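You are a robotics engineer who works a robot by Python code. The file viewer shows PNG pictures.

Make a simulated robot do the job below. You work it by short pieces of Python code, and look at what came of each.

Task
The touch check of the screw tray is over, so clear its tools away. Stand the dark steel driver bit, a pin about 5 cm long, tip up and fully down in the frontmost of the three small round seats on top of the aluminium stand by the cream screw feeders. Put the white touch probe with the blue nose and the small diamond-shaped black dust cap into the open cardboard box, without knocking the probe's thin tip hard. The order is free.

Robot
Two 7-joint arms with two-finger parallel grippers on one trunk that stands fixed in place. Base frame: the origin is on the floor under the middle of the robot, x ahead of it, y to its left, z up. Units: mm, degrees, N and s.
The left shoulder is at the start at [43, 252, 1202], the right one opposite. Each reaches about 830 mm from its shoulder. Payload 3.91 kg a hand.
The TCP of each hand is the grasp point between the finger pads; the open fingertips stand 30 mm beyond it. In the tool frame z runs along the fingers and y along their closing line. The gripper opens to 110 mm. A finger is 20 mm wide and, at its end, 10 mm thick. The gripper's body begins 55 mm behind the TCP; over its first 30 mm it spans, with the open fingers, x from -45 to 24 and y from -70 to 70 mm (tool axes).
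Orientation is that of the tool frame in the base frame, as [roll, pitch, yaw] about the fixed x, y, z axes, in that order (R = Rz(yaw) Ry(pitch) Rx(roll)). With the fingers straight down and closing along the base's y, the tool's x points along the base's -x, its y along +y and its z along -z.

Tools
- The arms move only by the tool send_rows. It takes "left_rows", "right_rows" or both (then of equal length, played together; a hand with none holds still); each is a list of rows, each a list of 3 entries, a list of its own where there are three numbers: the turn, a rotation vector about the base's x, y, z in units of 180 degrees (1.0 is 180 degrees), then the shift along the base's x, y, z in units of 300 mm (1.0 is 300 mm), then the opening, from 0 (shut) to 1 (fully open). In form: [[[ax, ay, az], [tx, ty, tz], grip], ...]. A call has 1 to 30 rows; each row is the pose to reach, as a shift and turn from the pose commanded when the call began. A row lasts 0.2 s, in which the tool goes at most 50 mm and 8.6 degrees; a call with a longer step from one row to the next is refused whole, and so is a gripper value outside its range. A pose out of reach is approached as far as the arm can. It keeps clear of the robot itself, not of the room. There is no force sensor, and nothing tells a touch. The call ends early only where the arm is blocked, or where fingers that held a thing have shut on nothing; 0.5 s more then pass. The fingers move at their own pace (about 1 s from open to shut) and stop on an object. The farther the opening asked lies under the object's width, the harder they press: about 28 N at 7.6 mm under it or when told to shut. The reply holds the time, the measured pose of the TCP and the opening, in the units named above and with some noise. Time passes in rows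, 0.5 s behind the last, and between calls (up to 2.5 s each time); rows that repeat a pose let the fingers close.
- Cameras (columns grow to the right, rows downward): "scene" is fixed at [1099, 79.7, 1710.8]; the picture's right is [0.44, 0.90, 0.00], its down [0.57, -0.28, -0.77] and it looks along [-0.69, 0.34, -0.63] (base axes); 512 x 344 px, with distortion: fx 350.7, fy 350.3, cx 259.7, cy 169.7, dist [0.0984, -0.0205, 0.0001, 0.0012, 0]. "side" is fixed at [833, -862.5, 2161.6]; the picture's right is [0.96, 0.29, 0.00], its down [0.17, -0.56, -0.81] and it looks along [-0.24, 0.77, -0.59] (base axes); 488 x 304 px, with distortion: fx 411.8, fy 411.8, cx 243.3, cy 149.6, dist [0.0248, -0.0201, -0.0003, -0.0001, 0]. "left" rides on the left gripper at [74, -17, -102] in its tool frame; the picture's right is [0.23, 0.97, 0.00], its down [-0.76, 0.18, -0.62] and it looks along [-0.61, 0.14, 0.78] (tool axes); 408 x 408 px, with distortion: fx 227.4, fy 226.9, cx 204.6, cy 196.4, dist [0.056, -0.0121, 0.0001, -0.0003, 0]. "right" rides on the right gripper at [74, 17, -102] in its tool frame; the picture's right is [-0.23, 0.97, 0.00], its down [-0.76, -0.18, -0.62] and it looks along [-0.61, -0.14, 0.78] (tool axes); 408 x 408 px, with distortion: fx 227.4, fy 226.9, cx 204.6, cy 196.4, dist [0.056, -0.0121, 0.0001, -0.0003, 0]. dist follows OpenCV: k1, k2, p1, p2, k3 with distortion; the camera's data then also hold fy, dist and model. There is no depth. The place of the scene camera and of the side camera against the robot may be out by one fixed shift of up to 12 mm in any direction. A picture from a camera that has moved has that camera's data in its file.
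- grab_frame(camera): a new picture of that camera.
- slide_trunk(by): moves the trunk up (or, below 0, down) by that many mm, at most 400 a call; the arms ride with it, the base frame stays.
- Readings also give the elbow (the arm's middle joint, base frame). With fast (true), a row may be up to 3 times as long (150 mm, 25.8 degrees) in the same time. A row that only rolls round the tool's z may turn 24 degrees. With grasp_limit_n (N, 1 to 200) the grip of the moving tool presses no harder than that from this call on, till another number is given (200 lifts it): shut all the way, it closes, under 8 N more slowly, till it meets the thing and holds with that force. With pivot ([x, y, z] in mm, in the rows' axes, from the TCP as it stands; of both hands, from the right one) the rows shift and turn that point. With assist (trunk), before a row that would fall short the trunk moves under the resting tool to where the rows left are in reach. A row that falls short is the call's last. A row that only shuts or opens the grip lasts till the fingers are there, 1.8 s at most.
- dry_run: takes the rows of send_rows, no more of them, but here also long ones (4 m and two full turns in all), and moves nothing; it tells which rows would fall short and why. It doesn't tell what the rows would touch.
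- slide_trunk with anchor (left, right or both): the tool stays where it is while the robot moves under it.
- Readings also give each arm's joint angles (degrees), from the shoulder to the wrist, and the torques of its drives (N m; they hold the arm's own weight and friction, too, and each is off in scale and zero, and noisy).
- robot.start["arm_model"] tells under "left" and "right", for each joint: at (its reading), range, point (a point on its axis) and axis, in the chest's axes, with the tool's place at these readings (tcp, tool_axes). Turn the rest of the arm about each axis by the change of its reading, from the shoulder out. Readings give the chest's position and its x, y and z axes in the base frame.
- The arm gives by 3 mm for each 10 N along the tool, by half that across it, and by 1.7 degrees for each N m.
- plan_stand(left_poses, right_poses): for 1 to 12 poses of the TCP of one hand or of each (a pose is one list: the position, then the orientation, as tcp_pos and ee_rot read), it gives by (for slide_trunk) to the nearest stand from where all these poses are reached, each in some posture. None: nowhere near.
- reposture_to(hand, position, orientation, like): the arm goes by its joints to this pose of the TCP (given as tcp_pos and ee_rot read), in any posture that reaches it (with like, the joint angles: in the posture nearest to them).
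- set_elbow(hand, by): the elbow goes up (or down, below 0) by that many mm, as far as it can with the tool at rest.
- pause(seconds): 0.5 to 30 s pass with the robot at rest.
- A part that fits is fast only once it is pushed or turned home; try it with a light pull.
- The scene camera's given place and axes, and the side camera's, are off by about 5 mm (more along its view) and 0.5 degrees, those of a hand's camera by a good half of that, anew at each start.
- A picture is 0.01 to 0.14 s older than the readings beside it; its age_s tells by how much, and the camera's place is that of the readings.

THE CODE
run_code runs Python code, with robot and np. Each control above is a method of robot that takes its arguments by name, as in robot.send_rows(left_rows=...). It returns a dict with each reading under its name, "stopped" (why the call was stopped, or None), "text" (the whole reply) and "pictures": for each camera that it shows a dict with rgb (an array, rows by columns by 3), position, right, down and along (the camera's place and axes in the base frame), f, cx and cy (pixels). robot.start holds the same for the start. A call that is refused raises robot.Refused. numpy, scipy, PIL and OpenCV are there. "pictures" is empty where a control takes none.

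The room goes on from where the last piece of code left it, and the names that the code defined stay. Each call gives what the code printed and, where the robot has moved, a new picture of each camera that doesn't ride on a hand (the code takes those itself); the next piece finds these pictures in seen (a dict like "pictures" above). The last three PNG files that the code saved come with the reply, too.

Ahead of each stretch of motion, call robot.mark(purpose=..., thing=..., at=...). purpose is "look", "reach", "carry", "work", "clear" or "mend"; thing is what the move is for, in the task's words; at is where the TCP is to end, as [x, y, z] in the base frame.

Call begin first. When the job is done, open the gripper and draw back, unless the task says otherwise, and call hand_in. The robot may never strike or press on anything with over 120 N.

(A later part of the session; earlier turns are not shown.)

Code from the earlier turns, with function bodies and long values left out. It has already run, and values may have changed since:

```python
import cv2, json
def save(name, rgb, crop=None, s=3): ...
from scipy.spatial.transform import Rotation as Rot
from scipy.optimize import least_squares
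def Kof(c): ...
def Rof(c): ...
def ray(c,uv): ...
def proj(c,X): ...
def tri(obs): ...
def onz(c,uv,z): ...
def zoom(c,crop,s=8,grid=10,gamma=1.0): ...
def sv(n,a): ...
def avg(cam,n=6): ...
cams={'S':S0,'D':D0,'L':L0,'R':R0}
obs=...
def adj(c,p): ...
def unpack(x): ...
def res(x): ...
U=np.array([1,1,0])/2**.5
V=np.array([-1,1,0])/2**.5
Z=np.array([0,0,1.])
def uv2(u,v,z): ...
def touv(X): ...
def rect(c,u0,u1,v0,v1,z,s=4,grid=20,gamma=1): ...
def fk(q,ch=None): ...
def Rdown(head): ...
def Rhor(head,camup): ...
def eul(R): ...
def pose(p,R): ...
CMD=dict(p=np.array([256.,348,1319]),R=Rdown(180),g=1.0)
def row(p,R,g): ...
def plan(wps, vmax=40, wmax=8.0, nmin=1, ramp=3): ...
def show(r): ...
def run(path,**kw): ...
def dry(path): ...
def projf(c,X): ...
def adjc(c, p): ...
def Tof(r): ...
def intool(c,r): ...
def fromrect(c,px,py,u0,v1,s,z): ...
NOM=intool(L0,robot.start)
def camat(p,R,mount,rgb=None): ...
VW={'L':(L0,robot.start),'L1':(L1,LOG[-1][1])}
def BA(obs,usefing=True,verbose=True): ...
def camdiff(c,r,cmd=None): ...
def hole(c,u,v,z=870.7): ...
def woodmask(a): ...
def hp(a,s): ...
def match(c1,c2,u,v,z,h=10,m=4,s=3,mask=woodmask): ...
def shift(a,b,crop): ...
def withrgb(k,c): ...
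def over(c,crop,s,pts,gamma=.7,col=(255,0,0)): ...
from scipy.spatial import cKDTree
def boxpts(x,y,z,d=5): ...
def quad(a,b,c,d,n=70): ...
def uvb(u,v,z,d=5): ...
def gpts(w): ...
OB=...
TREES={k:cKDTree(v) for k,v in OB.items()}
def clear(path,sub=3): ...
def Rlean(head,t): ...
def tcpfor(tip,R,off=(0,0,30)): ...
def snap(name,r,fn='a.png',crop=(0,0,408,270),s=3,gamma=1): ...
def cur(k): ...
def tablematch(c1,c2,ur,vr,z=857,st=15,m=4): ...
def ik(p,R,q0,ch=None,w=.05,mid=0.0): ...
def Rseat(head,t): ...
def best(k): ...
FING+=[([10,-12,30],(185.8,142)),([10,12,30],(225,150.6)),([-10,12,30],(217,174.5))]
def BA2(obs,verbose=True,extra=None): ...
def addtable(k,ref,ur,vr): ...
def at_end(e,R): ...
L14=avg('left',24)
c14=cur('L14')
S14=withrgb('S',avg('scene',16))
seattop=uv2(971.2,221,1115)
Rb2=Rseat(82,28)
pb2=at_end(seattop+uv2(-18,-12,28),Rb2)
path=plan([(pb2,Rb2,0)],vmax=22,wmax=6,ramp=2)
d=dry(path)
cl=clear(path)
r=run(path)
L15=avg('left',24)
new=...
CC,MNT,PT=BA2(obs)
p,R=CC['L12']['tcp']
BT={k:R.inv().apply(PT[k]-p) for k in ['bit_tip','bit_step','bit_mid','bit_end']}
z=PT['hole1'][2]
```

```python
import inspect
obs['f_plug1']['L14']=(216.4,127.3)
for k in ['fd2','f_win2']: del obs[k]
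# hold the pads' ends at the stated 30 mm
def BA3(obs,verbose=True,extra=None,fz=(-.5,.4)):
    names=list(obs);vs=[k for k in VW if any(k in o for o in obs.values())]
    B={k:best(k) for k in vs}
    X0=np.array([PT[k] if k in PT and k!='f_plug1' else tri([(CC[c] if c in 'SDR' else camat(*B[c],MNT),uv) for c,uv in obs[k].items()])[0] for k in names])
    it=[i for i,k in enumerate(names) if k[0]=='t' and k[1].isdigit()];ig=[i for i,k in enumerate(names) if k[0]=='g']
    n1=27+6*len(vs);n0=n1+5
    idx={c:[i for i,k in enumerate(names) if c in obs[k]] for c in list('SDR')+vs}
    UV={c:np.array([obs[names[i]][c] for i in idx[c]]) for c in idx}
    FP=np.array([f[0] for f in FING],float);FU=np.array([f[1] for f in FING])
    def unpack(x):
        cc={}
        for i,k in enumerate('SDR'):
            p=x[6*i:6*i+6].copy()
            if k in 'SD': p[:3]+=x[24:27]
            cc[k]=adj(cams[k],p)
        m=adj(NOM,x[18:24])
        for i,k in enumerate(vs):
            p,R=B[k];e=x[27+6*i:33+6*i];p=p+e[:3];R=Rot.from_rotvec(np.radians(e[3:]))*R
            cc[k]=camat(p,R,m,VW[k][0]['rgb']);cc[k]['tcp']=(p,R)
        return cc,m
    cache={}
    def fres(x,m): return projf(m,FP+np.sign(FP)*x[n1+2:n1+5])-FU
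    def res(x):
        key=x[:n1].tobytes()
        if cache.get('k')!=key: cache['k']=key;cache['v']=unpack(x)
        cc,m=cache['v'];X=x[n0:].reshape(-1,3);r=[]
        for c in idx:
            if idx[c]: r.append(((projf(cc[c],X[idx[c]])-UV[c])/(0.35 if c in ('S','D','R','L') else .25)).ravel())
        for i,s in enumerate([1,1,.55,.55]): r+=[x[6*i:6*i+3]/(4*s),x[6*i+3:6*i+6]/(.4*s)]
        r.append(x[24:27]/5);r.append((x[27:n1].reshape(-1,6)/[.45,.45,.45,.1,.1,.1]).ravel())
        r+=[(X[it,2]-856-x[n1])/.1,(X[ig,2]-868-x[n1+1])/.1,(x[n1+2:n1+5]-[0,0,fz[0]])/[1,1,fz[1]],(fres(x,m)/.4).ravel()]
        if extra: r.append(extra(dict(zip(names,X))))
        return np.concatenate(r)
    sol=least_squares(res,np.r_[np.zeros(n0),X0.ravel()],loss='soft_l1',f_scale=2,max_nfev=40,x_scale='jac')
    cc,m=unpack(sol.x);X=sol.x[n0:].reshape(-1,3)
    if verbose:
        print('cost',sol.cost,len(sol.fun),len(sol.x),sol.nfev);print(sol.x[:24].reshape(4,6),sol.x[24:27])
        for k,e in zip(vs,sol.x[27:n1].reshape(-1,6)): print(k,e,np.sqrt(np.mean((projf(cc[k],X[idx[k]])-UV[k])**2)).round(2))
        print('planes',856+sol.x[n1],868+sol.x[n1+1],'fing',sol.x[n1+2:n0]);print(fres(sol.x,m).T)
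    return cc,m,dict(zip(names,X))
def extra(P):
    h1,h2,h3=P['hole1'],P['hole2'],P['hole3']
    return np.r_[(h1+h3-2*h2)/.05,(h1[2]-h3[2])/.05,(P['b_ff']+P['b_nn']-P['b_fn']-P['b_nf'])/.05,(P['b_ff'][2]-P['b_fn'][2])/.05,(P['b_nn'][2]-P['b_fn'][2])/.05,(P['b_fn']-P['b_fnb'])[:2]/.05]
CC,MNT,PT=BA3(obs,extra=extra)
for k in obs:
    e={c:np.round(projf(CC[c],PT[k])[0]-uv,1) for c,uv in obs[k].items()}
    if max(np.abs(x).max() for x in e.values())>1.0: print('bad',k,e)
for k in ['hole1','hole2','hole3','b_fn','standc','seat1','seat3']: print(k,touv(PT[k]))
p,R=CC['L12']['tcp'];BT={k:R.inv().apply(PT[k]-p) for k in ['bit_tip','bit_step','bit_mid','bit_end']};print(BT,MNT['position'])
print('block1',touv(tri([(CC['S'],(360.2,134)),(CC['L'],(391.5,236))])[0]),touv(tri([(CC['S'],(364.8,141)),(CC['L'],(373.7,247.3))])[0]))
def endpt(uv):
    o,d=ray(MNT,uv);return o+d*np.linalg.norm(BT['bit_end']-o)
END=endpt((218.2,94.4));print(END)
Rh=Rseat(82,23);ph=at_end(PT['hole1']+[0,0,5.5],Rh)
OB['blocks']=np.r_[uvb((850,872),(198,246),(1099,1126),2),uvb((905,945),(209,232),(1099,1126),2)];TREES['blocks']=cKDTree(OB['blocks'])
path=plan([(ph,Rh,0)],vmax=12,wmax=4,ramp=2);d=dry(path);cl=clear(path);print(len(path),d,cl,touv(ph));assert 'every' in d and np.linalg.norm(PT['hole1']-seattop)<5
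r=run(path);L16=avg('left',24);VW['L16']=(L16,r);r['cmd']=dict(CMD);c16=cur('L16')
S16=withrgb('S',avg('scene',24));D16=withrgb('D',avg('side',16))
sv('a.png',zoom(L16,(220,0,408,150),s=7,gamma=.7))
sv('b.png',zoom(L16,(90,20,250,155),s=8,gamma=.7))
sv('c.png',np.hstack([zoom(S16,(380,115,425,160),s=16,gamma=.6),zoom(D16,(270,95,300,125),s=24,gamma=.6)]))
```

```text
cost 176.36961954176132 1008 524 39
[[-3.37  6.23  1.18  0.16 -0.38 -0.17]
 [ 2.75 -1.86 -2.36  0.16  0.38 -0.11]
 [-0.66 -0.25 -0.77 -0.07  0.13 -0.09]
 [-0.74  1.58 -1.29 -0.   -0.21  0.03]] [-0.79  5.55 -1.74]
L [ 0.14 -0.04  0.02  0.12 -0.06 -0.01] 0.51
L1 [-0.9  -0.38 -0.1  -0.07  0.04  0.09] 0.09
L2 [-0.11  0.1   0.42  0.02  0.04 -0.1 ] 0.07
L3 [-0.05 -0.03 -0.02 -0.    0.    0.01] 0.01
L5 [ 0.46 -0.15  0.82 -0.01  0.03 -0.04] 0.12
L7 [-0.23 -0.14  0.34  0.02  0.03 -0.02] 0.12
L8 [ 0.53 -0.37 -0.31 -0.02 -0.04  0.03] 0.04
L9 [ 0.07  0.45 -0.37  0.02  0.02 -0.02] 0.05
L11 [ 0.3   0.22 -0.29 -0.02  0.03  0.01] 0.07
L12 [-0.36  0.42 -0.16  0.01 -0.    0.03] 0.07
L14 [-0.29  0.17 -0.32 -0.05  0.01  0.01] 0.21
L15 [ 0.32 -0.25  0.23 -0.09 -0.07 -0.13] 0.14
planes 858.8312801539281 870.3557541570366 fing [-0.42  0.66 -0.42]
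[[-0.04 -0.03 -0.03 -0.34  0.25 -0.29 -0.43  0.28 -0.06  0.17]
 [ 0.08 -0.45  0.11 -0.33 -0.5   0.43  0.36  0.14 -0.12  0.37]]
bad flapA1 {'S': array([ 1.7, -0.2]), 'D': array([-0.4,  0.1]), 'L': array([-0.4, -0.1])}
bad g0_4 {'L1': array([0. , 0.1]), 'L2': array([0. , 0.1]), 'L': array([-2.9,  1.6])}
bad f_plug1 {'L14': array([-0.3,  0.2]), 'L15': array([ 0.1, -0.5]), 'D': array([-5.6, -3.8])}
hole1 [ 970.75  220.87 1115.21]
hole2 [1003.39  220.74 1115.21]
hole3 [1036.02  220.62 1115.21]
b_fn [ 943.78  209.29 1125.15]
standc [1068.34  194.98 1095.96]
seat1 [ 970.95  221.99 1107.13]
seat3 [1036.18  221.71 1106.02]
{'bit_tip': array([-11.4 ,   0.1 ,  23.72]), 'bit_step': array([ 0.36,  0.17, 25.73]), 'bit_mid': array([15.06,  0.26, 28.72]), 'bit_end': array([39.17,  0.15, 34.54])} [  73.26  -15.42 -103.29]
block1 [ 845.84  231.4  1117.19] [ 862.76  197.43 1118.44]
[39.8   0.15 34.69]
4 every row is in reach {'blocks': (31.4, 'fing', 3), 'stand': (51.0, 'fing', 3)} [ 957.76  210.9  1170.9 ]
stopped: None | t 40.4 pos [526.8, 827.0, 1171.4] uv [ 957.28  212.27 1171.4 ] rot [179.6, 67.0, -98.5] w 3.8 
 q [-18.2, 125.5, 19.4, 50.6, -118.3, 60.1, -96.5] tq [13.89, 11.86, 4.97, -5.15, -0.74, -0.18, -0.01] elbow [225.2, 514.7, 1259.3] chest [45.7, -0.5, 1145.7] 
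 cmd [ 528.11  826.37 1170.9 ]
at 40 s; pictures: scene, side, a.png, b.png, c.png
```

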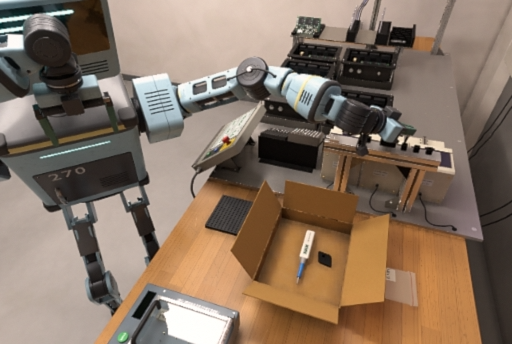

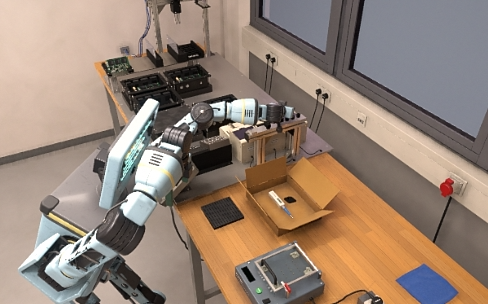

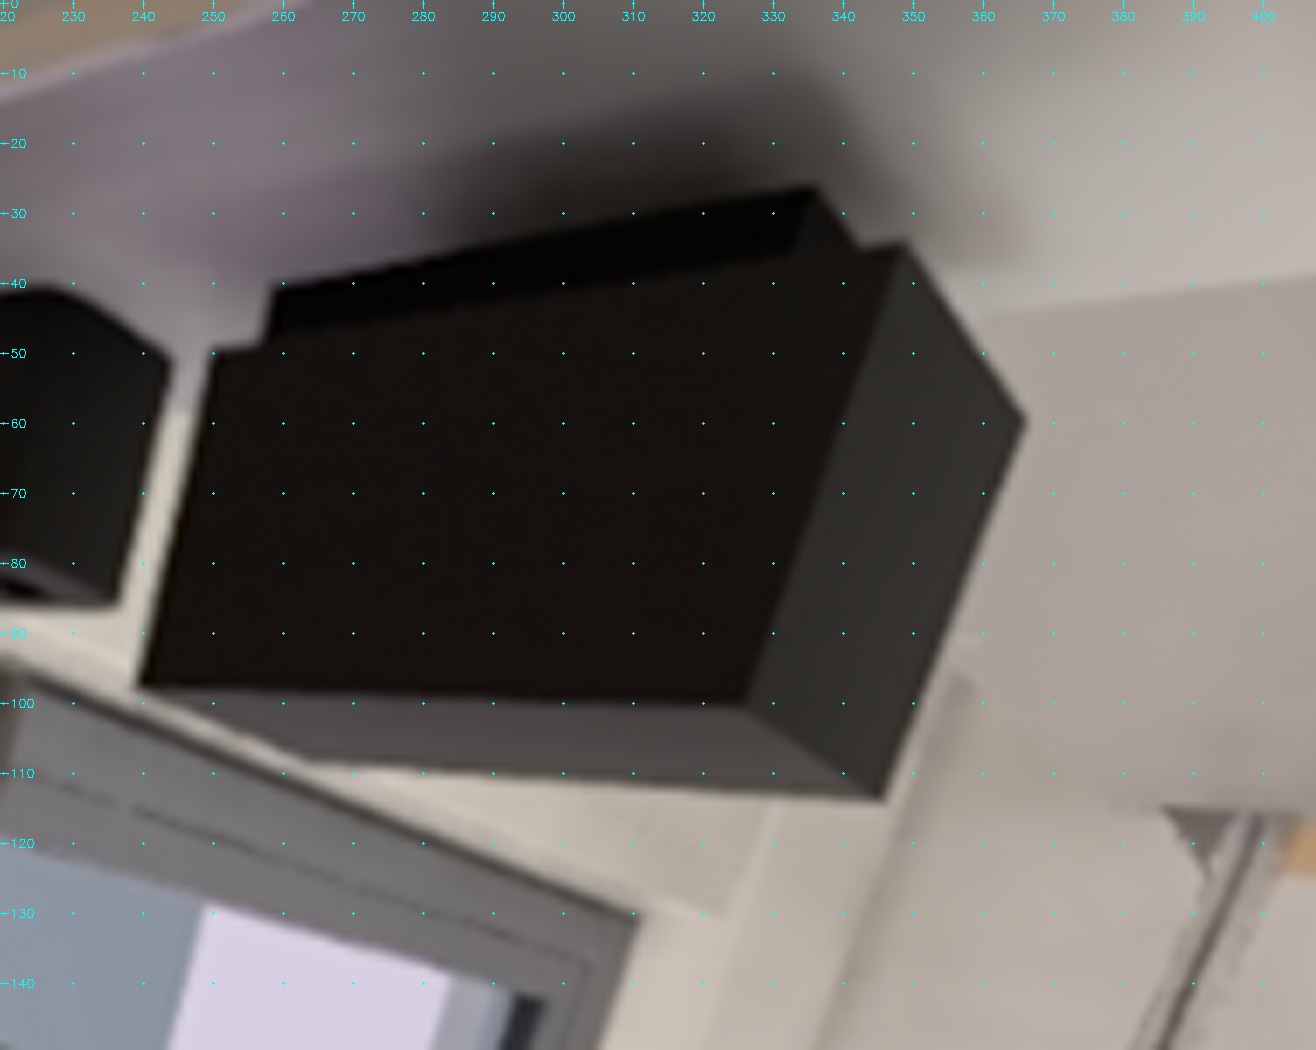

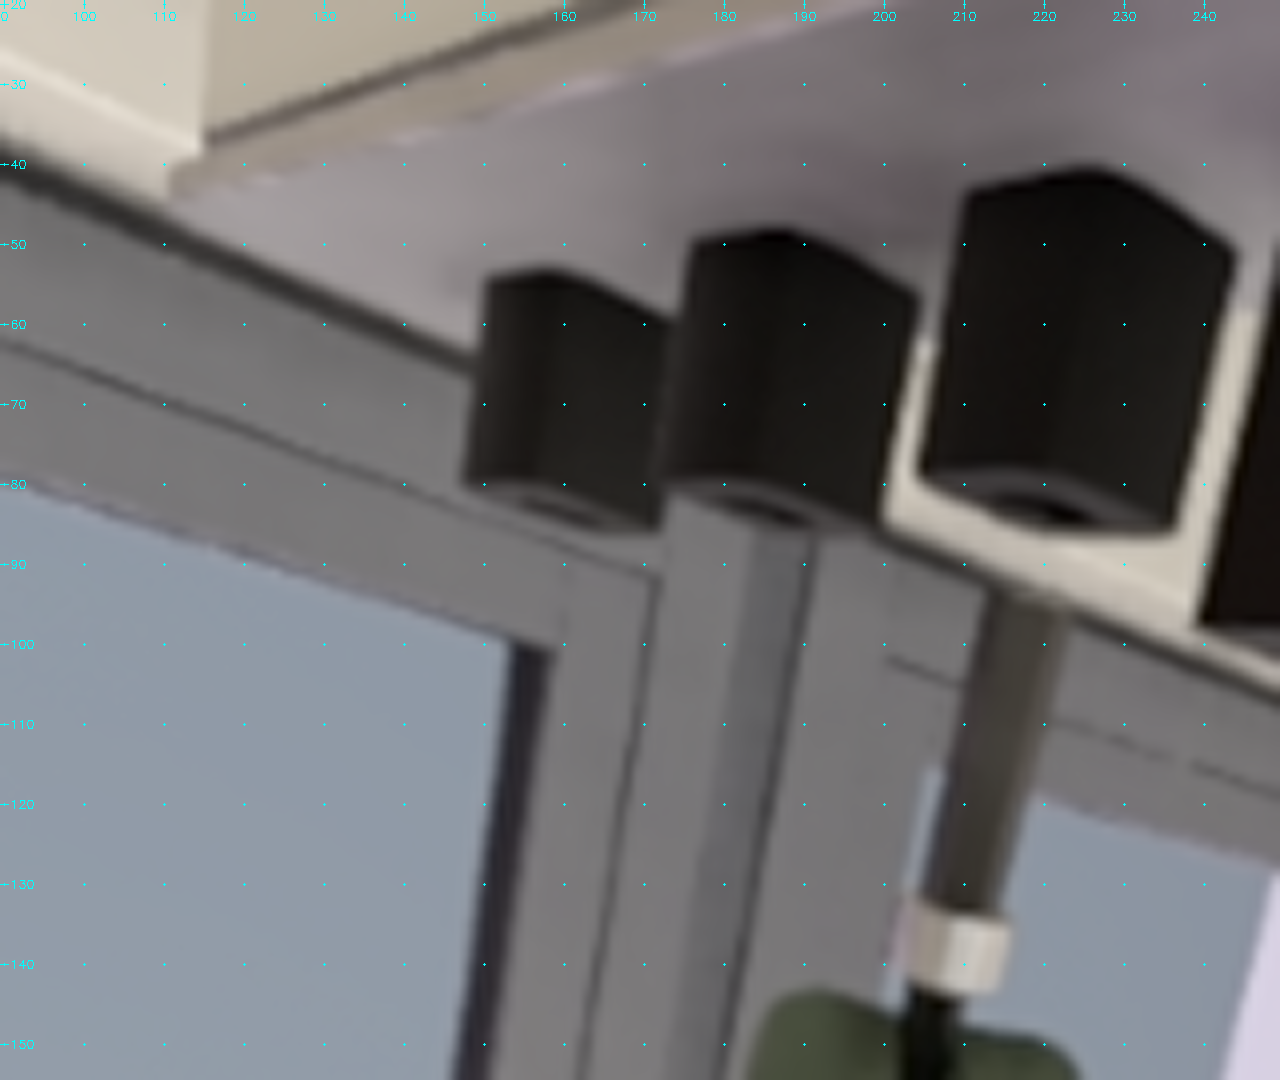

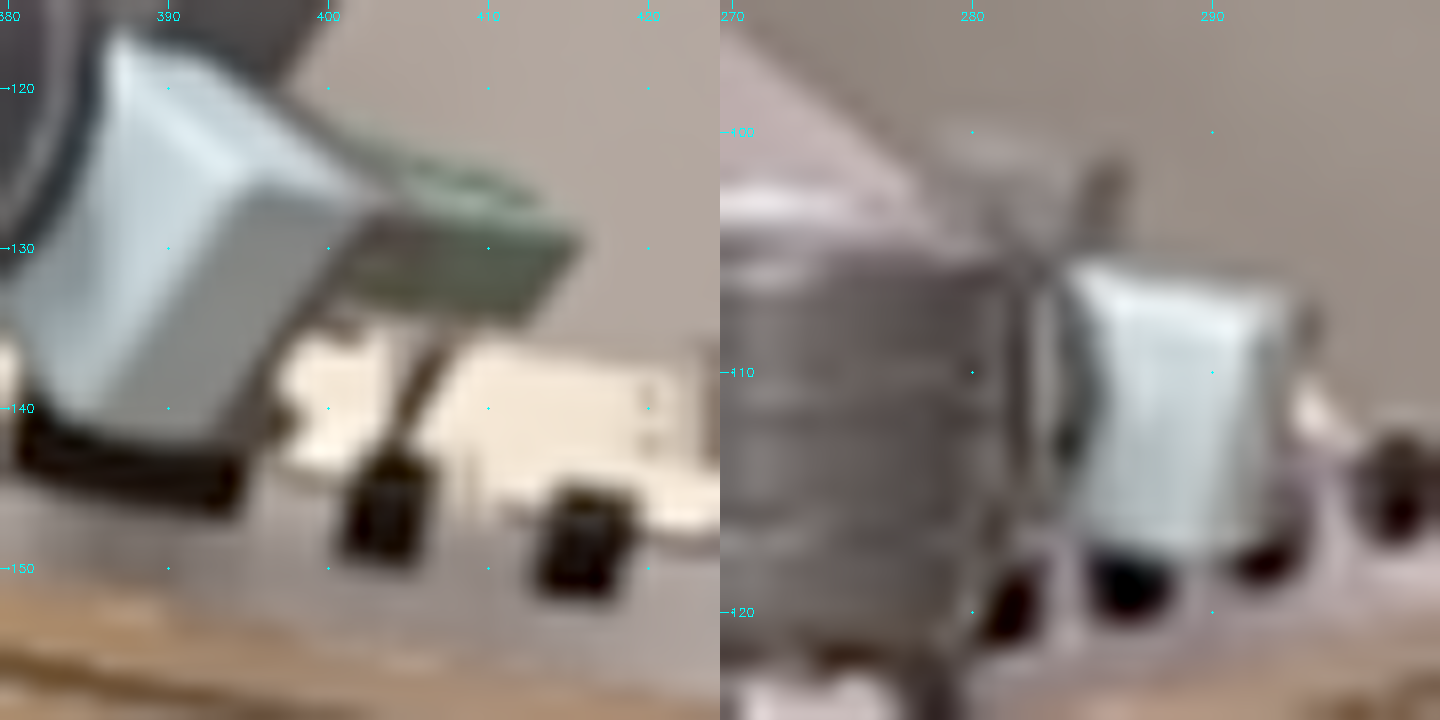

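```python
del obs['f_plug1']['D'];del obs['g0_4']['L']
o16=dict(hole1=(219.9,82.8),hole2=(185.9,82.9),hole3=(159.7,83.1),b_ff=(263.7,108.2),b_fn=(239.0,97.5),b_nn=(326.3,100.5),b_nf=(345.9,114),b_fnb=(249.7,49.3),standc=(110.7,44),f_win=(153.3,100),f_win3=(311.3,130.3))
for k,v in o16.items(): obs[k]['L16']=v
obs['b_nfb']=dict(L15=(344.2,17.2),L16=(366.4,59.8))
obs['f_w4']=dict(L15=(170.2,105.3),L16=(171.6,91.7))
obs['f_br']=dict(L14=(377,173.2),L15=(373.5,127.8),L16=(385,114.4))
CC,MNT,PT=BA3(obs,extra=extra)
for k in o16: print(k,touv(PT[k]),{c:np.round(projf(CC[c],PT[k])[0]-uv,1) for c,uv in obs[k].items()})
p,R=CC['L12']['tcp'];BT={k:R.inv().apply(PT[k]-p) for k in ['bit_tip','bit_step','bit_mid','bit_end']};END=endpt((218.2,94.4));print(BT,END,MNT['position'])
H=np.array([np.cos(np.radians(82)),np.sin(np.radians(82)),0]);Lf=np.cross(Z,H)
def hl(X): return np.array([X@H,X@Lf,X[2]])
p,R=CC['L16']['tcp'];print('end - hole (fwd,left,up)',hl(p+R.apply(END)-PT['hole1']))
AX=BT['bit_end']-BT['bit_tip'];AX/=np.linalg.norm(AX);print(hl(R.apply(AX)))
def virt(c,center,half=(22,22),s=20,gamma=.6):
    # upright view on the vertical plane through center, facing the camera
    d=center-c['position'];d[2]=0;d/=np.linalg.norm(d);rt=np.cross(d,Z)
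    a,b=np.meshgrid(np.arange(-half[0],half[0],1/s),np.arange(half[1],-half[1],-1/s))
    X=center+a[...,None]*rt+b[...,None]*Z;q=projf(c,X.reshape(-1,3)).reshape(*a.shape,2).astype(np.float32)
    im=cv2.remap(np.array(c['rgb'],np.float32),q[...,0],q[...,1],cv2.INTER_CUBIC).clip(0,255)
    if gamma is None: return im
    im=(255*(im/255)**gamma).astype(np.uint8).copy()
    for x in [-9,-3,0,3,9]:
        for y in range(0,im.shape[0],10): cv2.circle(im,(int((x+half[0])*s),y),1,(0,255,255),-1)
    for x in range(0,im.shape[1],10): cv2.circle(im,(x,int(half[1]*s)),1,(0,255,255),-1)
    return im
sv('a.png',virt(CC['L16'],PT['hole1'],(22,36),14))
sv('b.png',np.hstack([virt(withrgb('S',c),PT['hole1'],(22,40),12) for c in (S14,S16)]))
```

```text
cost 125.29483342003141 1046 539 31
[[-3.    5.11 -0.05  0.02 -0.47 -0.19]
 [ 1.52 -0.17  1.11 -0.09  0.29 -0.16]
 [-0.55 -0.1  -0.87 -0.07  0.12 -0.09]
 [-0.39  1.48 -1.58 -0.04 -0.28  0.05]] [-2.1   8.47  1.66]
L [ 0.04 -0.02  0.06  0.1  -0.03 -0.  ] 0.2
L1 [-0.67 -0.37 -0.25 -0.06  0.03  0.09] 0.09
L2 [ 0.    0.14  0.41  0.02  0.   -0.11] 0.07
L3 [ 0.04 -0.05 -0.07 -0.01 -0.   -0.01] 0.02
L5 [ 0.47 -0.11  0.78 -0.    0.04 -0.04] 0.12
L7 [-0.28 -0.11  0.37  0.03  0.02 -0.01] 0.12
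L8 [ 0.45 -0.36 -0.24 -0.02 -0.04  0.04] 0.04
L9 [-0.02  0.47 -0.29  0.02  0.02 -0.01] 0.05
L11 [ 0.32  0.14 -0.33 -0.    0.01  0.01] 0.07
L12 [-0.33  0.33 -0.14  0.01 -0.01  0.03] 0.07
L14 [-0.52  0.55 -0.17 -0.04  0.08 -0.01] 0.27
L15 [ 0.25  0.02 -0.16  0.1  -0.02 -0.03] 0.15
L16 [ 0.19 -0.75  0.25 -0.04 -0.07 -0.02] 0.22
planes 859.4330658749633 871.0988507852658 fing [-0.39  0.74 -0.5 ]
[[ 0.01  0.04 -0.1  -0.41  0.28 -0.27 -0.48  0.19  0.02  0.24]
 [ 0.15 -0.37  0.04 -0.39 -0.52  0.42  0.37  0.13 -0.12  0.38]]
hole1 [ 971.93  222.33 1114.3 ] {'L14': array([-0.,  0.]), 'L15': array([-0. , -0.1]), 'L16': array([ 0.1, -0. ])}
hole2 [1004.81  222.28 1114.3 ] {'L14': array([0. , 0.3]), 'L15': array([ 0.4, -0.2]), 'L16': array([-0.5,  0.2])}
hole3 [1037.68  222.23 1114.3 ] {'L14': array([ 0.1, -0.1]), 'L15': array([ 0.1, -0.1]), 'L16': array([-0.2,  0.1])}
b_ff [ 945.06  232.57 1124.19] {'L14': array([-0. ,  0.2]), 'L15': array([ 0.1, -0.2]), 'L16': array([0.5, 0.2])}
b_fn [ 944.9   210.69 1124.18] {'L14': array([0.1, 0.1]), 'L15': array([-0.4,  0.1]), 'L16': array([-0.2, -0.2])}
b_nn [ 905.14  210.92 1124.19] {'L14': array([ 0.4, -0. ]), 'L15': array([0. , 0.2]), 'L16': array([ 0. , -0.1])}
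b_nf [ 905.27  232.81 1124.2 ] {'L14': array([-0.6, -0.2]), 'L15': array([0. , 0.1]), 'L16': array([-0.1, -0.1])}
b_fnb [ 944.91  210.7  1104.61] {'L14': array([-0.3, -0.1]), 'L15': array([-0.1, -0.1]), 'L16': array([0.3, 0.2])}
standc [1069.16  195.99 1095.45] {'S': array([ 0.2, -0.1]), 'D': array([0.1, 0.1]), 'L14': array([ 0.7, -0.1]), 'L15': array([-0.1,  0.1]), 'L16': array([-0.1,  0. ])}
f_win [1647.34  558.17 1066.75] {'L14': array([-0. , -0.1]), 'L15': array([-0.2,  0.3]), 'L16': array([ 0.2, -0.2])}
f_win3 [1666.02 1859.43  956.31] {'L14': array([ 0.3, -0.1]), 'L15': array([0.1, 0.1]), 'L16': array([-0.5, -0.1])}
{'bit_tip': array([-11.13,   0.03,  23.18]), 'bit_step': array([ 0.63,  0.11, 25.18]), 'bit_mid': array([15.3,  0.2, 28.2]), 'bit_end': array([39.39,  0.11, 34.02])} [40.01  0.11 34.18] [  73.61  -15.52 -103.58]
end - hole (fwd,left,up) [-2.92  0.06  6.55]
[-0.19  0.   -0.98]
at 40 s; pictures: a.png, b.png
```

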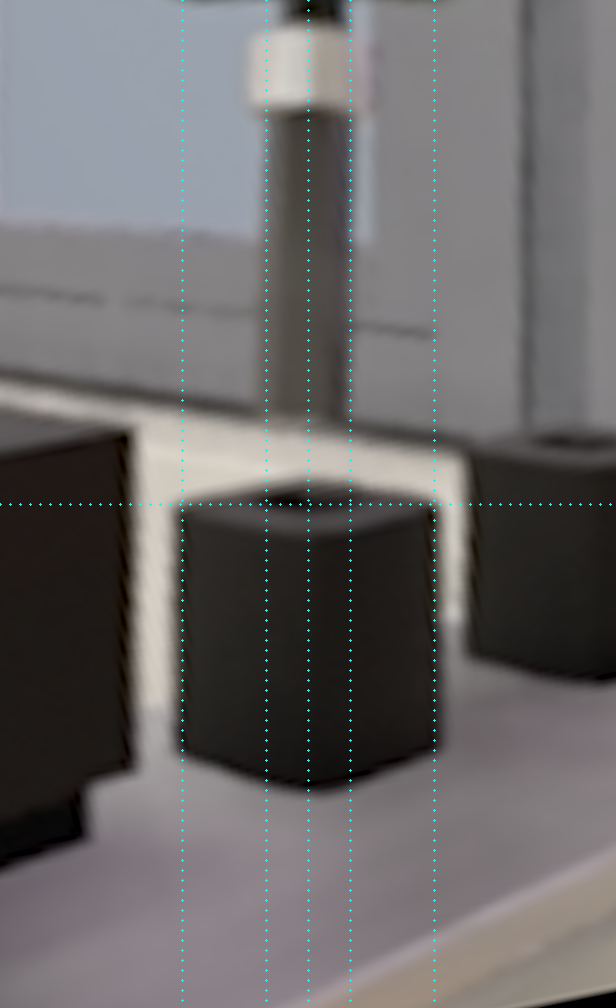

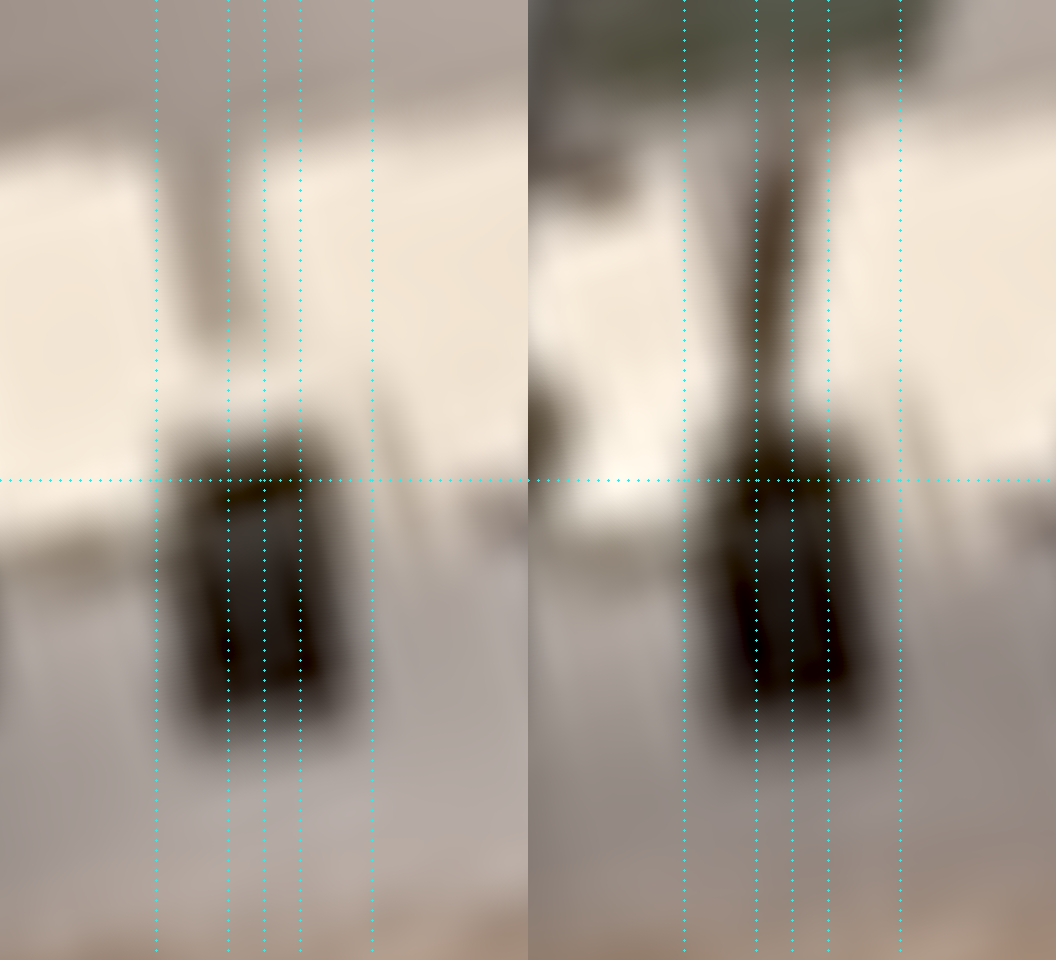

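```python
from scipy.ndimage import map_coordinates
# stand model: u,v,z of hole 1, yaw, spacing, half width, corner radius, seat height, block u0,u1,v0,v1,z0,z1 (from the hole)
h=touv(PT['hole1']);SM0=np.array([h[0],h[1],h[2],0,32.87,7.5,3,18,-66.7,-27,-11.5,10.4,-9.7,9.9])
def segs(m,cpos):
    a=np.radians(m[3]);u=U*np.cos(a)+V*np.sin(a);v=np.cross(Z,u);O=uv2(*m[:3]);W=lambda x,y,z:O+x*u+y*v+z*Z
    u0,u1,v0,v1,z0,z1=m[8:14];S=[]
    S+=[(W(u0,v0,z1),W(u1,v0,z1)),(W(u0,v1,z1),W(u1,v1,z1)),(W(u0,v0,z1),W(u0,v1,z1)),(W(u1,v0,z1),W(u1,v1,z1)),(W(u1,v0,z0),W(u1,v0,z1)),(W(u0,v0,z0),W(u0,v0,z1)),(W(u0,v1,z0),W(u0,v1,z1)),(W(u0,v0,z0),W(u0,v1,z0))]
    hw,rr,hh=m[5:8];k=hw-rr
    for i in range(3):
        x=i*m[4]
        for z in (0,-hh): S+=[(W(x-k,-hw,z),W(x+k,-hw,z)),(W(x-hw,-k,z),W(x-hw,k,z))]
        S+=[(W(x-k,hw,0),W(x+k,hw,0)),(W(x+hw,-k,0),W(x+hw,k,0))]
        for s in (1,-1):
            c=W(x-s*k,s*k,0);d=c-cpos;d[2]=0;n=np.cross(Z,d/np.linalg.norm(d))*s*rr;S.append((c+n,c+n-hh*Z))
    return np.array(S)
def edgepts(c,S,rng=2.0,minc=5):
    g=np.array(c['rgb'],float)@[.3,.59,.11];out=[];Q=np.array([projf(c,s) for s in S])
    for i,(A,B) in enumerate(S):
        L=np.linalg.norm(Q[i,1]-Q[i,0])
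        if L<5: continue
        for t in np.linspace(2.2/L,1-2.2/L,max(2,min(10,int(L/2.5)))):
            q=projf(c,[A+(B-A)*t,A+(B-A)*(t+.01)]);d=q[1]-q[0];d/=np.linalg.norm(d);n=np.array([-d[1],d[0]])
            if not(4<q[0,0]<403 and 4<q[0,1]<215): continue
            s=np.arange(-rng-.8,rng+.81,.1);pts=q[0]+s[:,None,None]*n+np.array([-1,0,1])[None,:,None]*d
            pr=map_coordinates(g,[pts[...,1],pts[...,0]],order=1).mean(1);gr=np.abs(pr[16:]-pr[:-16]);ss=s[8:-8];j=gr.argmax()
            if gr[j]<minc or j<4 or j>len(gr)-5: continue
            w=np.clip(gr-.6*gr[j],0,None)*(np.abs(ss-ss[j])<1.2);out.append((i,t,q[0]+n*(w@ss)/w.sum(),n,gr[j]))
    return out
def eres(c,m,E):
    S=segs(m,c['position']);i=np.array([e[0] for e in E]);t=np.array([e[1] for e in E])[:,None]
    q=projf(c,S[i,0]*(1-t)+S[i,1]*t);return ((q-np.array([e[2] for e in E]))*np.array([e[3] for e in E])).sum(1)
vs=['L14','L15','L16'];far=[k for k in obs if k.startswith('f_') or k=='fd1']
def mk(k,e):
    p,R=best(k);p=p+e[:3];R=Rot.from_rotvec(np.radians(e[3:]))*R;c=camat(p,R,MNT,VW[k][0]['rgb']);c['tcp']=(p,R);return c
x=np.r_[SM0,np.concatenate([np.r_[CC[k]['tcp'][0]-best(k)[0],np.degrees((CC[k]['tcp'][1]*best(k)[1].inv()).as_rotvec())] for k in vs]),np.concatenate([PT[k] for k in far])]
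for it in range(2):
    cs={k:mk(k,x[14+6*i:20+6*i]) for i,k in enumerate(vs)};E={k:edgepts(cs[k],segs(x[:14],cs[k]['position']),2-.4*it) for k in vs}
    def f(x):
        r=[];F=x[32:].reshape(-1,3)
        for i,k in enumerate(vs):
            e=x[14+6*i:20+6*i];c=mk(k,e);r+=[eres(c,x[:14],E[k])/.2,e/[.45,.45,.45,.1,.1,.1]]
            r+=[(projf(c,F[j])[0]-obs[n][k])/.3 for j,n in enumerate(far) if k in obs[n]]
        r+=[(projf(CC['D'],F[j])[0]-obs[n]['D'])/1.5 for j,n in enumerate(far) if 'D' in obs[n]]
        return np.concatenate(r)
    x=least_squares(f,x,loss='soft_l1',f_scale=1.5,x_scale='jac',max_nfev=30).x
SM=x[:14];print(SM,x[14:32].reshape(3,6))
cs={k:mk(k,x[14+6*i:20+6*i]) for i,k in enumerate(vs)}
for k in vs: e=eres(cs[k],SM,E[k]);print(k,len(e),np.median(np.abs(e)))
HOLE=uv2(*SM[:3]);p,R=cs['L16']['tcp'];print('end - hole',hl(p+R.apply(END)-HOLE))
a=zoom(L16,(140,20,380,125),s=6,gamma=.6,grid=0)
for e in E['L16']: cv2.circle(a,tuple(map(int,(e[2]-[140,20]+.5)*6)),2,(255,0,0),-1)
for s in segs(SM,cs['L16']['position']):
    q=((projf(cs['L16'],s)-[140,20]+.5)*6).astype(int);cv2.line(a,tuple(map(int,q[0])),tuple(map(int,q[1])),(0,255,0),1)
sv('a.png',a)
sv('b.png',np.hstack([rect(cs[k],SM[0]-10,SM[0]+10-1e-6,SM[1]-10+1e-6,SM[1]+10,SM[2],s=25,gamma=.4,grid=5) for k in vs[:2]]))
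# shank edges in the hand picture
for k in ['L12','L13','L15','L16']:
    c=dict(MNT);c['rgb']=VW[k][0]['rgb'];n=np.cross(AX,END-MNT['position']);n/=np.linalg.norm(n)
    Sg=np.array([[END+s*3.05*n,END+s*3.05*n-AX*21] for s in (1,-1)]);Ee=edgepts(c,Sg,1.6,15)
    out=[]
    for e in Ee:
        o,d=ray(c,e[2]);nn=np.cross(AX,n);X=o+d*((END-o)@nn)/(d@nn);out.append((round(-(X-END)@AX,0),round((X-END)@n,2)))
    print(k,out)
print(n)
```

```text
[ 971.41  222.05 1114.37   -0.02   32.71    7.73    3.33   17.21  -66.27  -26.62  -11.56   10.33   -9.85   10.03] [[-0.44  0.19  0.11 -0.1   0.16  0.01]
 [ 0.24  0.23 -0.27  0.12  0.03 -0.  ]
 [ 0.15 -0.48  0.15  0.01 -0.01  0.  ]]
L14 129 0.12049128459482564
L15 185 0.09044523956685371
L16 190 0.08304504518702005
end - hole [-2.03  0.11  6.4 ]
L12 [(1.0, 3.04), (3.0, 3.12), (5.0, 3.16), (7.0, 3.19), (9.0, 3.13), (12.0, 3.09), (14.0, 3.12), (1.0, -3.41), (3.0, -3.38), (5.0, -3.44), (7.0, -3.38), (9.0, -3.32), (12.0, -3.29), (14.0, -3.33)]
L13 [(1.0, 2.96), (3.0, 3.06), (5.0, 3.13), (7.0, 3.17), (9.0, 3.1), (12.0, 3.09), (14.0, 3.13), (1.0, -3.48), (3.0, -3.45), (5.0, -3.56), (7.0, -3.5), (9.0, -3.4), (12.0, -3.33), (14.0, -3.31), (16.0, -3.33), (18.0, -3.39)]
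L15 [(1.0, 3.06), (3.0, 3.07), (5.0, 3.15), (7.0, 3.25), (9.0, 3.23), (12.0, 3.23), (14.0, 3.23), (16.0, 3.29), (18.0, 3.26), (20.0, 3.26), (1.0, -3.19), (3.0, -3.22), (5.0, -3.23), (7.0, -3.28), (9.0, -2.84), (12.0, -3.06), (18.0, -3.08), (20.0, -3.0)]
L16 [(1.0, 3.19), (3.0, 3.19), (5.0, 3.24), (7.0, 3.27), (9.0, 3.21), (12.0, 3.25), (14.0, 3.16), (16.0, 3.21), (18.0, 3.17), (20.0, 3.17), (3.0, -3.29), (5.0, -3.3), (7.0, -3.33), (9.0, -3.17), (12.0, -3.15), (14.0, -3.18), (16.0, -3.19), (18.0, -3.14), (20.0, -3.06)]
[-0.02 -0.99  0.11]
at 40 s; pictures: a.png, b.png
```

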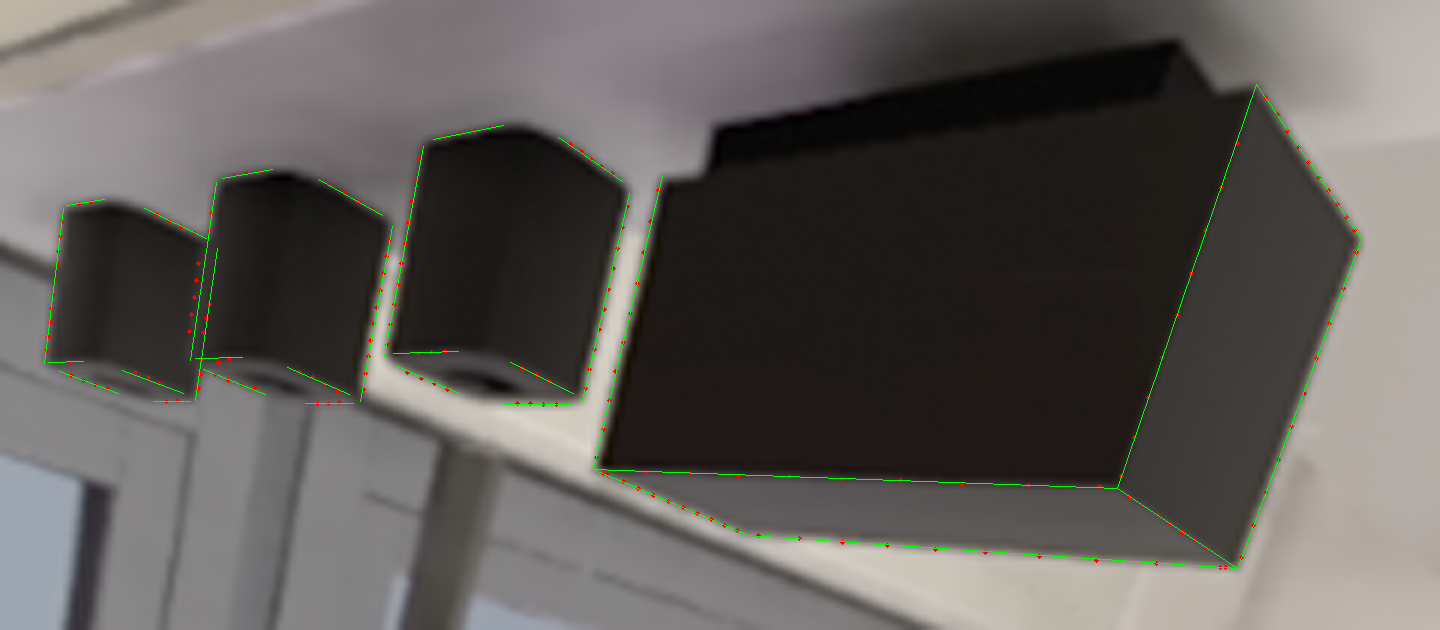

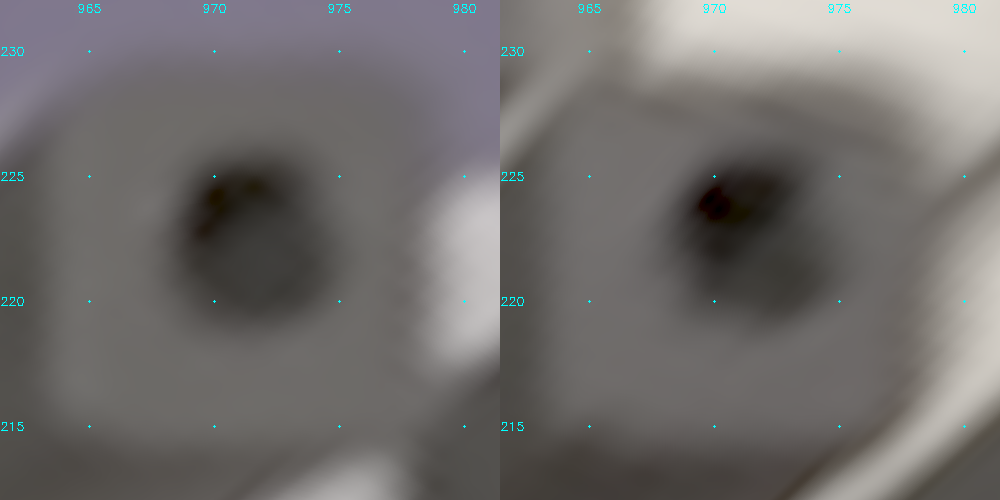

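```python
CMD16=dict(CMD);REL16=hl(p+R.apply(END)-HOLE);E16=x[26:32].copy()
def cmdend(): return CMD['p']+CMD['R'].apply(END)
OFF=cmdend()-(p+R.apply(END))
def goal(f,l,z,R): return (at_end(HOLE+OFF+f*H+l*Lf+z*Z,R),R,0)
LAST=dict(p=p,R=R,r=r)
def track(name,r,pic=True):
    c=avg('left',16);VW[name]=(c,r);r['cmd']=dict(CMD)
    p1,R1=Tof(r);p0,R0=Tof(LAST['r']);pp=LAST['p']+p1-p0;RR=best(name)[1]
    def mk(e):
        p=pp+e[:3];R=Rot.from_rotvec(np.radians(e[3:]))*RR;cc=camat(p,R,MNT,c['rgb']);cc['tcp']=(p,R);return cc
    e=np.zeros(6)
    for rng in (3,2,1.6):
        cc=mk(e);Ee=edgepts(cc,segs(SM,cc['position']),rng)
        e=least_squares(lambda e:np.r_[eres(mk(e),SM,Ee)/.2,e/[1,1,1,.1,.1,.1]],e,loss='cauchy' if rng<2 else 'soft_l1',f_scale=1.5).x
    cc=mk(e);p,R=cc['tcp'];LAST.update(p=p,R=R,r=r,c=cc)
    print('fit',len(Ee),np.median(np.abs(eres(cc,SM,Ee))).round(2),e,'\n end-hole seen',hl(p+R.apply(END)-HOLE),'commanded',hl(cmdend()-OFF-HOLE),'axis',np.degrees(hl(R.apply(AX)))[:2])
    try: print(' collar shift',shift(L16,c,(202,129,216,148)))
    except Exception as ex: print(' no collar match')
    if pic: sv('a.png',np.hstack([virt(cc,HOLE,(24,44),11),virt(withrgb('S',avg('scene',12)),PT['hole1'],(24,44),11)]))
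    return cc
robot.mark(purpose='carry',thing='dark steel driver bit',at=list(map(float,goal(.4,0,-15,Rseat(82,12.1))[0])))
r=run([goal(-.8,0.05,4,Rh),goal(-.2,0,1.8,Rh),goal(-.1,0,.5,Rh),goal(0,0,-.5,Rh)])
c17=track('L17',r)
```

```text
stopped: None | t 41.5 pos [527.9, 827.5, 1164.1] uv [ 958.41  211.85 1164.1 ] rot [179.6, 67.0, -98.5] w 3.8 
 q [-19.0, 125.3, 19.2, 50.3, -118.3, 59.5, -95.9] tq [14.41, 11.62, 4.46, -4.56, -0.88, -0.12, 0.07] elbow [226.6, 517.8, 1258.5] chest [45.8, -0.5, 1145.7] 
 cmd [ 528.5   828.37 1164.  ]
fit 182 0.11 [-0.86  1.77  0.74  0.02 -0.03 -0.03] 
 end-hole seen [ 0.25  0.13 -0.16] commanded [ 0.   0.  -0.5] axis [-10.8    0.19]
 collar shift (0.9996250846699046, array([-0.  ,  0.02]))
at 41 s; pictures: scene, side, a.png
```

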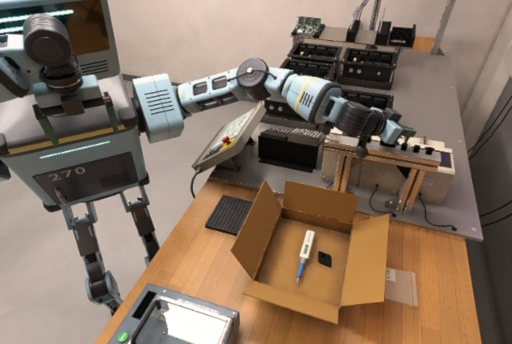

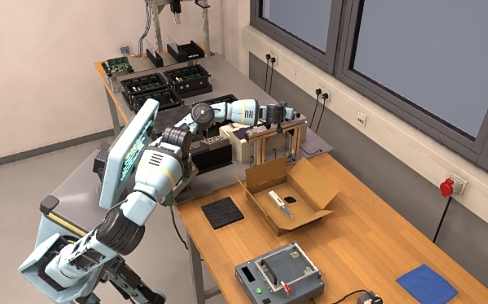

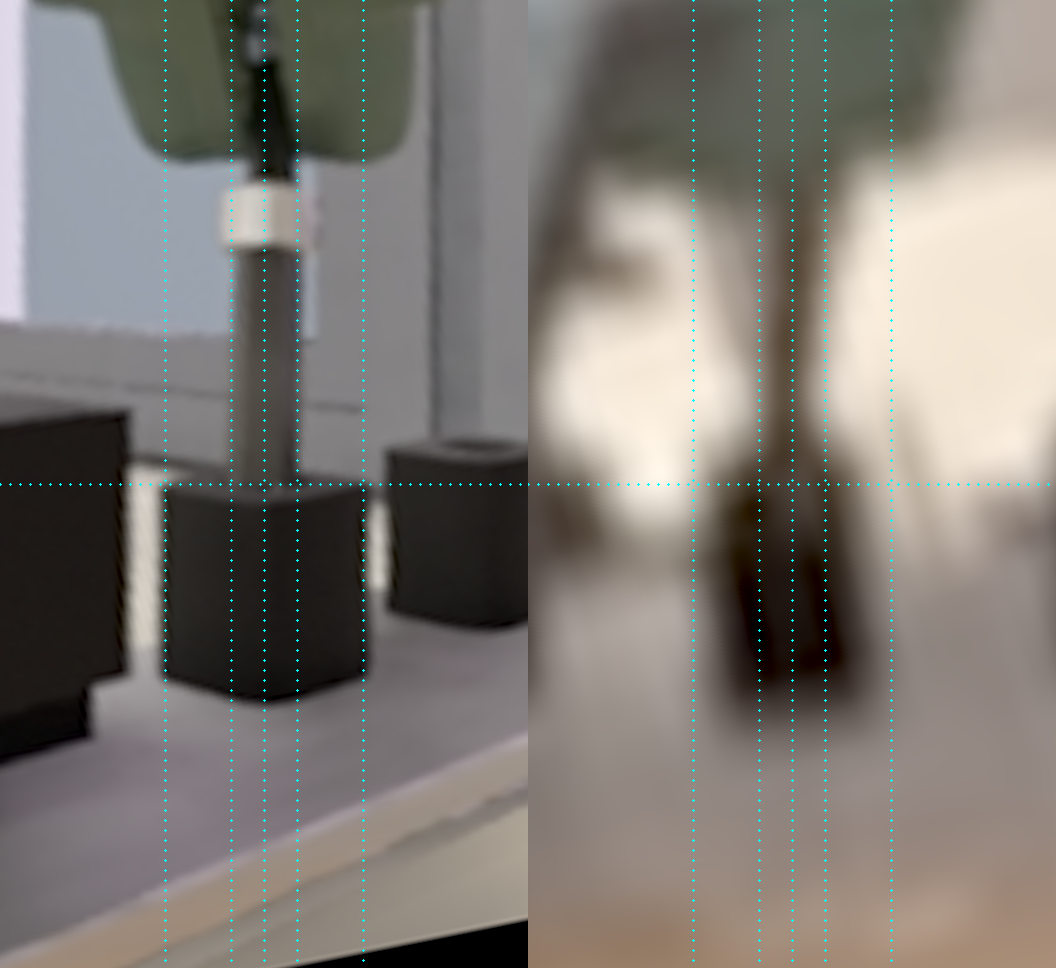

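```python
r=run([goal(.15,-.1,-1.2,Rseat(82,22.5)),goal(.25,-.1,-2,Rseat(82,21)),goal(.25,-.1,-3,Rseat(82,19))])
c18=track('L18',r)
```

```text
stopped: None | t 42.5 pos [528.4, 826.5, 1160.1] uv [ 958.06  210.79 1160.1 ] rot [-179.9, 71.1, -97.8] w 3.8 
 q [-18.0, 125.1, 16.4, 54.6, -124.3, 60.0, -88.7] tq [14.68, 12.28, 4.91, -4.64, -0.86, -0.01, 0.06] elbow [223.4, 518.4, 1255.2] chest [45.7, -0.3, 1145.7] 
 cmd [ 528.15  825.17 1160.28]
fit 186 0.13 [-0.85 -1.97 -0.37  0.02 -0.2  -0.01] 
 end-hole seen [ 0.84 -0.16 -3.25] commanded [ 0.25 -0.1  -3.  ] axis [-6.71 -0.19]
 collar shift (0.989358864985084, array([0.18, 0.04]))
at 42 s; pictures: scene, side, a.png
```

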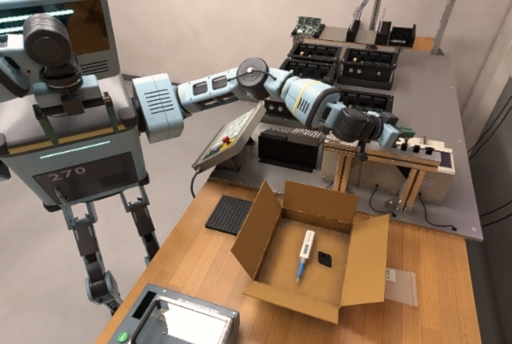

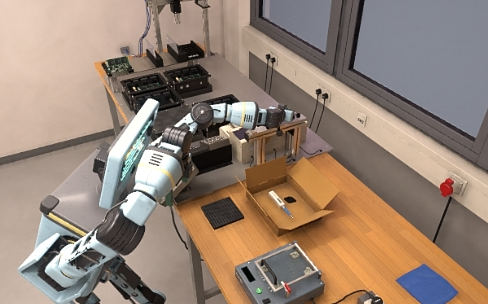

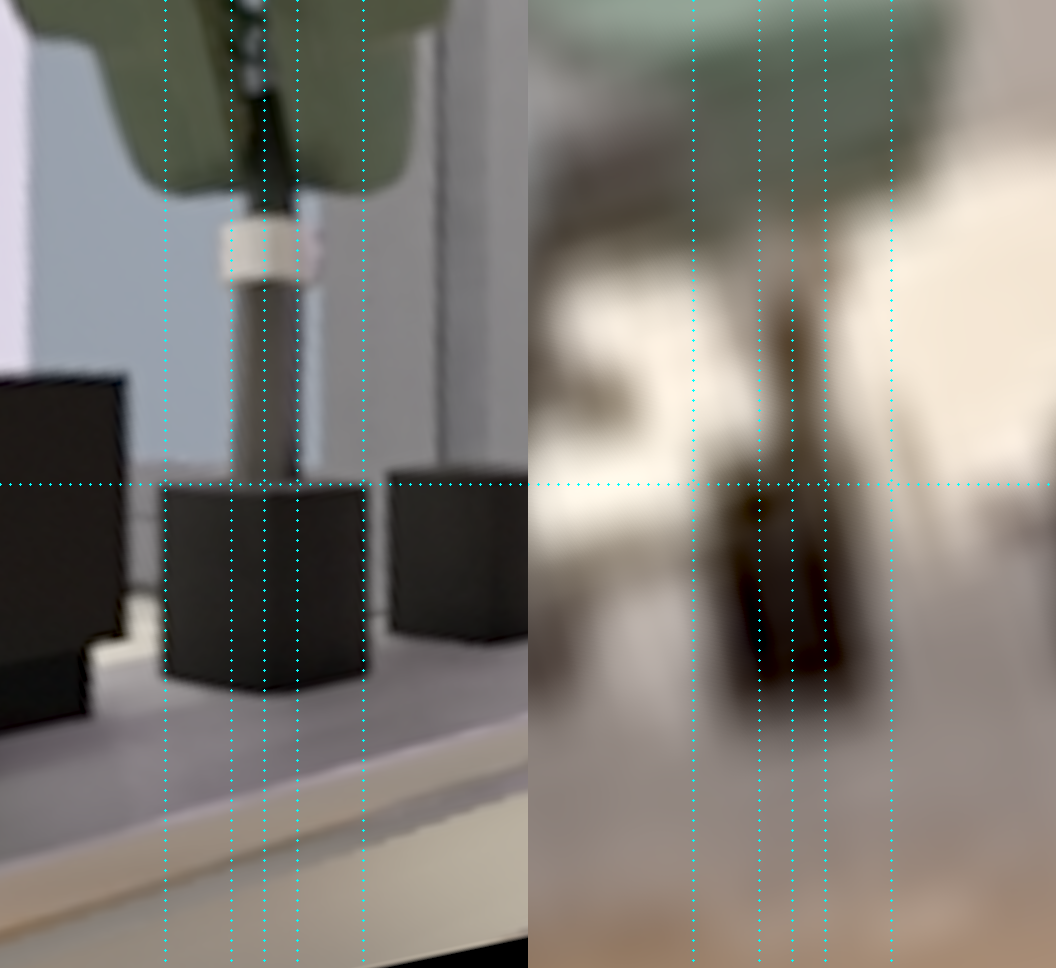

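```python
Rv=Rseat(82,12.4)
path=[goal(.4,0,-3.8,Rseat(82,17)),goal(.45,0,-5,Rseat(82,14.7)),goal(.45,0,-7,Rseat(82,13)),goal(.45,0,-10,Rv),goal(.45,0,-13,Rv),goal(.45,0,-15,Rv)]
print(clear(path+[goal(.45,0,-21.5,Rv)]),dry(path))
r=run(path)
c19=track('L19',r)
```

```text
{'stand': (24.0, 'fing', 6), 'blocks': (1.8, 'body', 6), 'B': (57.7, 'cam', 6)} every row is in reach
stopped: None | t 43.9 pos [527.7, 819.9, 1146.6] uv [ 952.9   206.62 1146.6 ] rot [179.4, 77.4, -98.5] w 3.8 
 q [-18.4, 124.2, 14.6, 60.0, -134.3, 62.3, -78.9] tq [13.78, 11.8, 5.05, -4.59, -0.93, 0.24, 0.09] elbow [222.6, 523.3, 1251.0] chest [46.0, -0.5, 1144.9] 
 cmd [ 527.31  819.94 1145.73]
fit 145 0.09 [ 0.34  1.54  0.1   0.09 -0.05 -0.12] 
 end-hole seen [  1.16  -0.28 -14.16] commanded [  0.45   0.   -15.  ] axis [-0.28  0.14]
 collar shift (0.9432384777609908, array([0.3 , 0.04]))
at 44 s; pictures: scene, side, a.png
```

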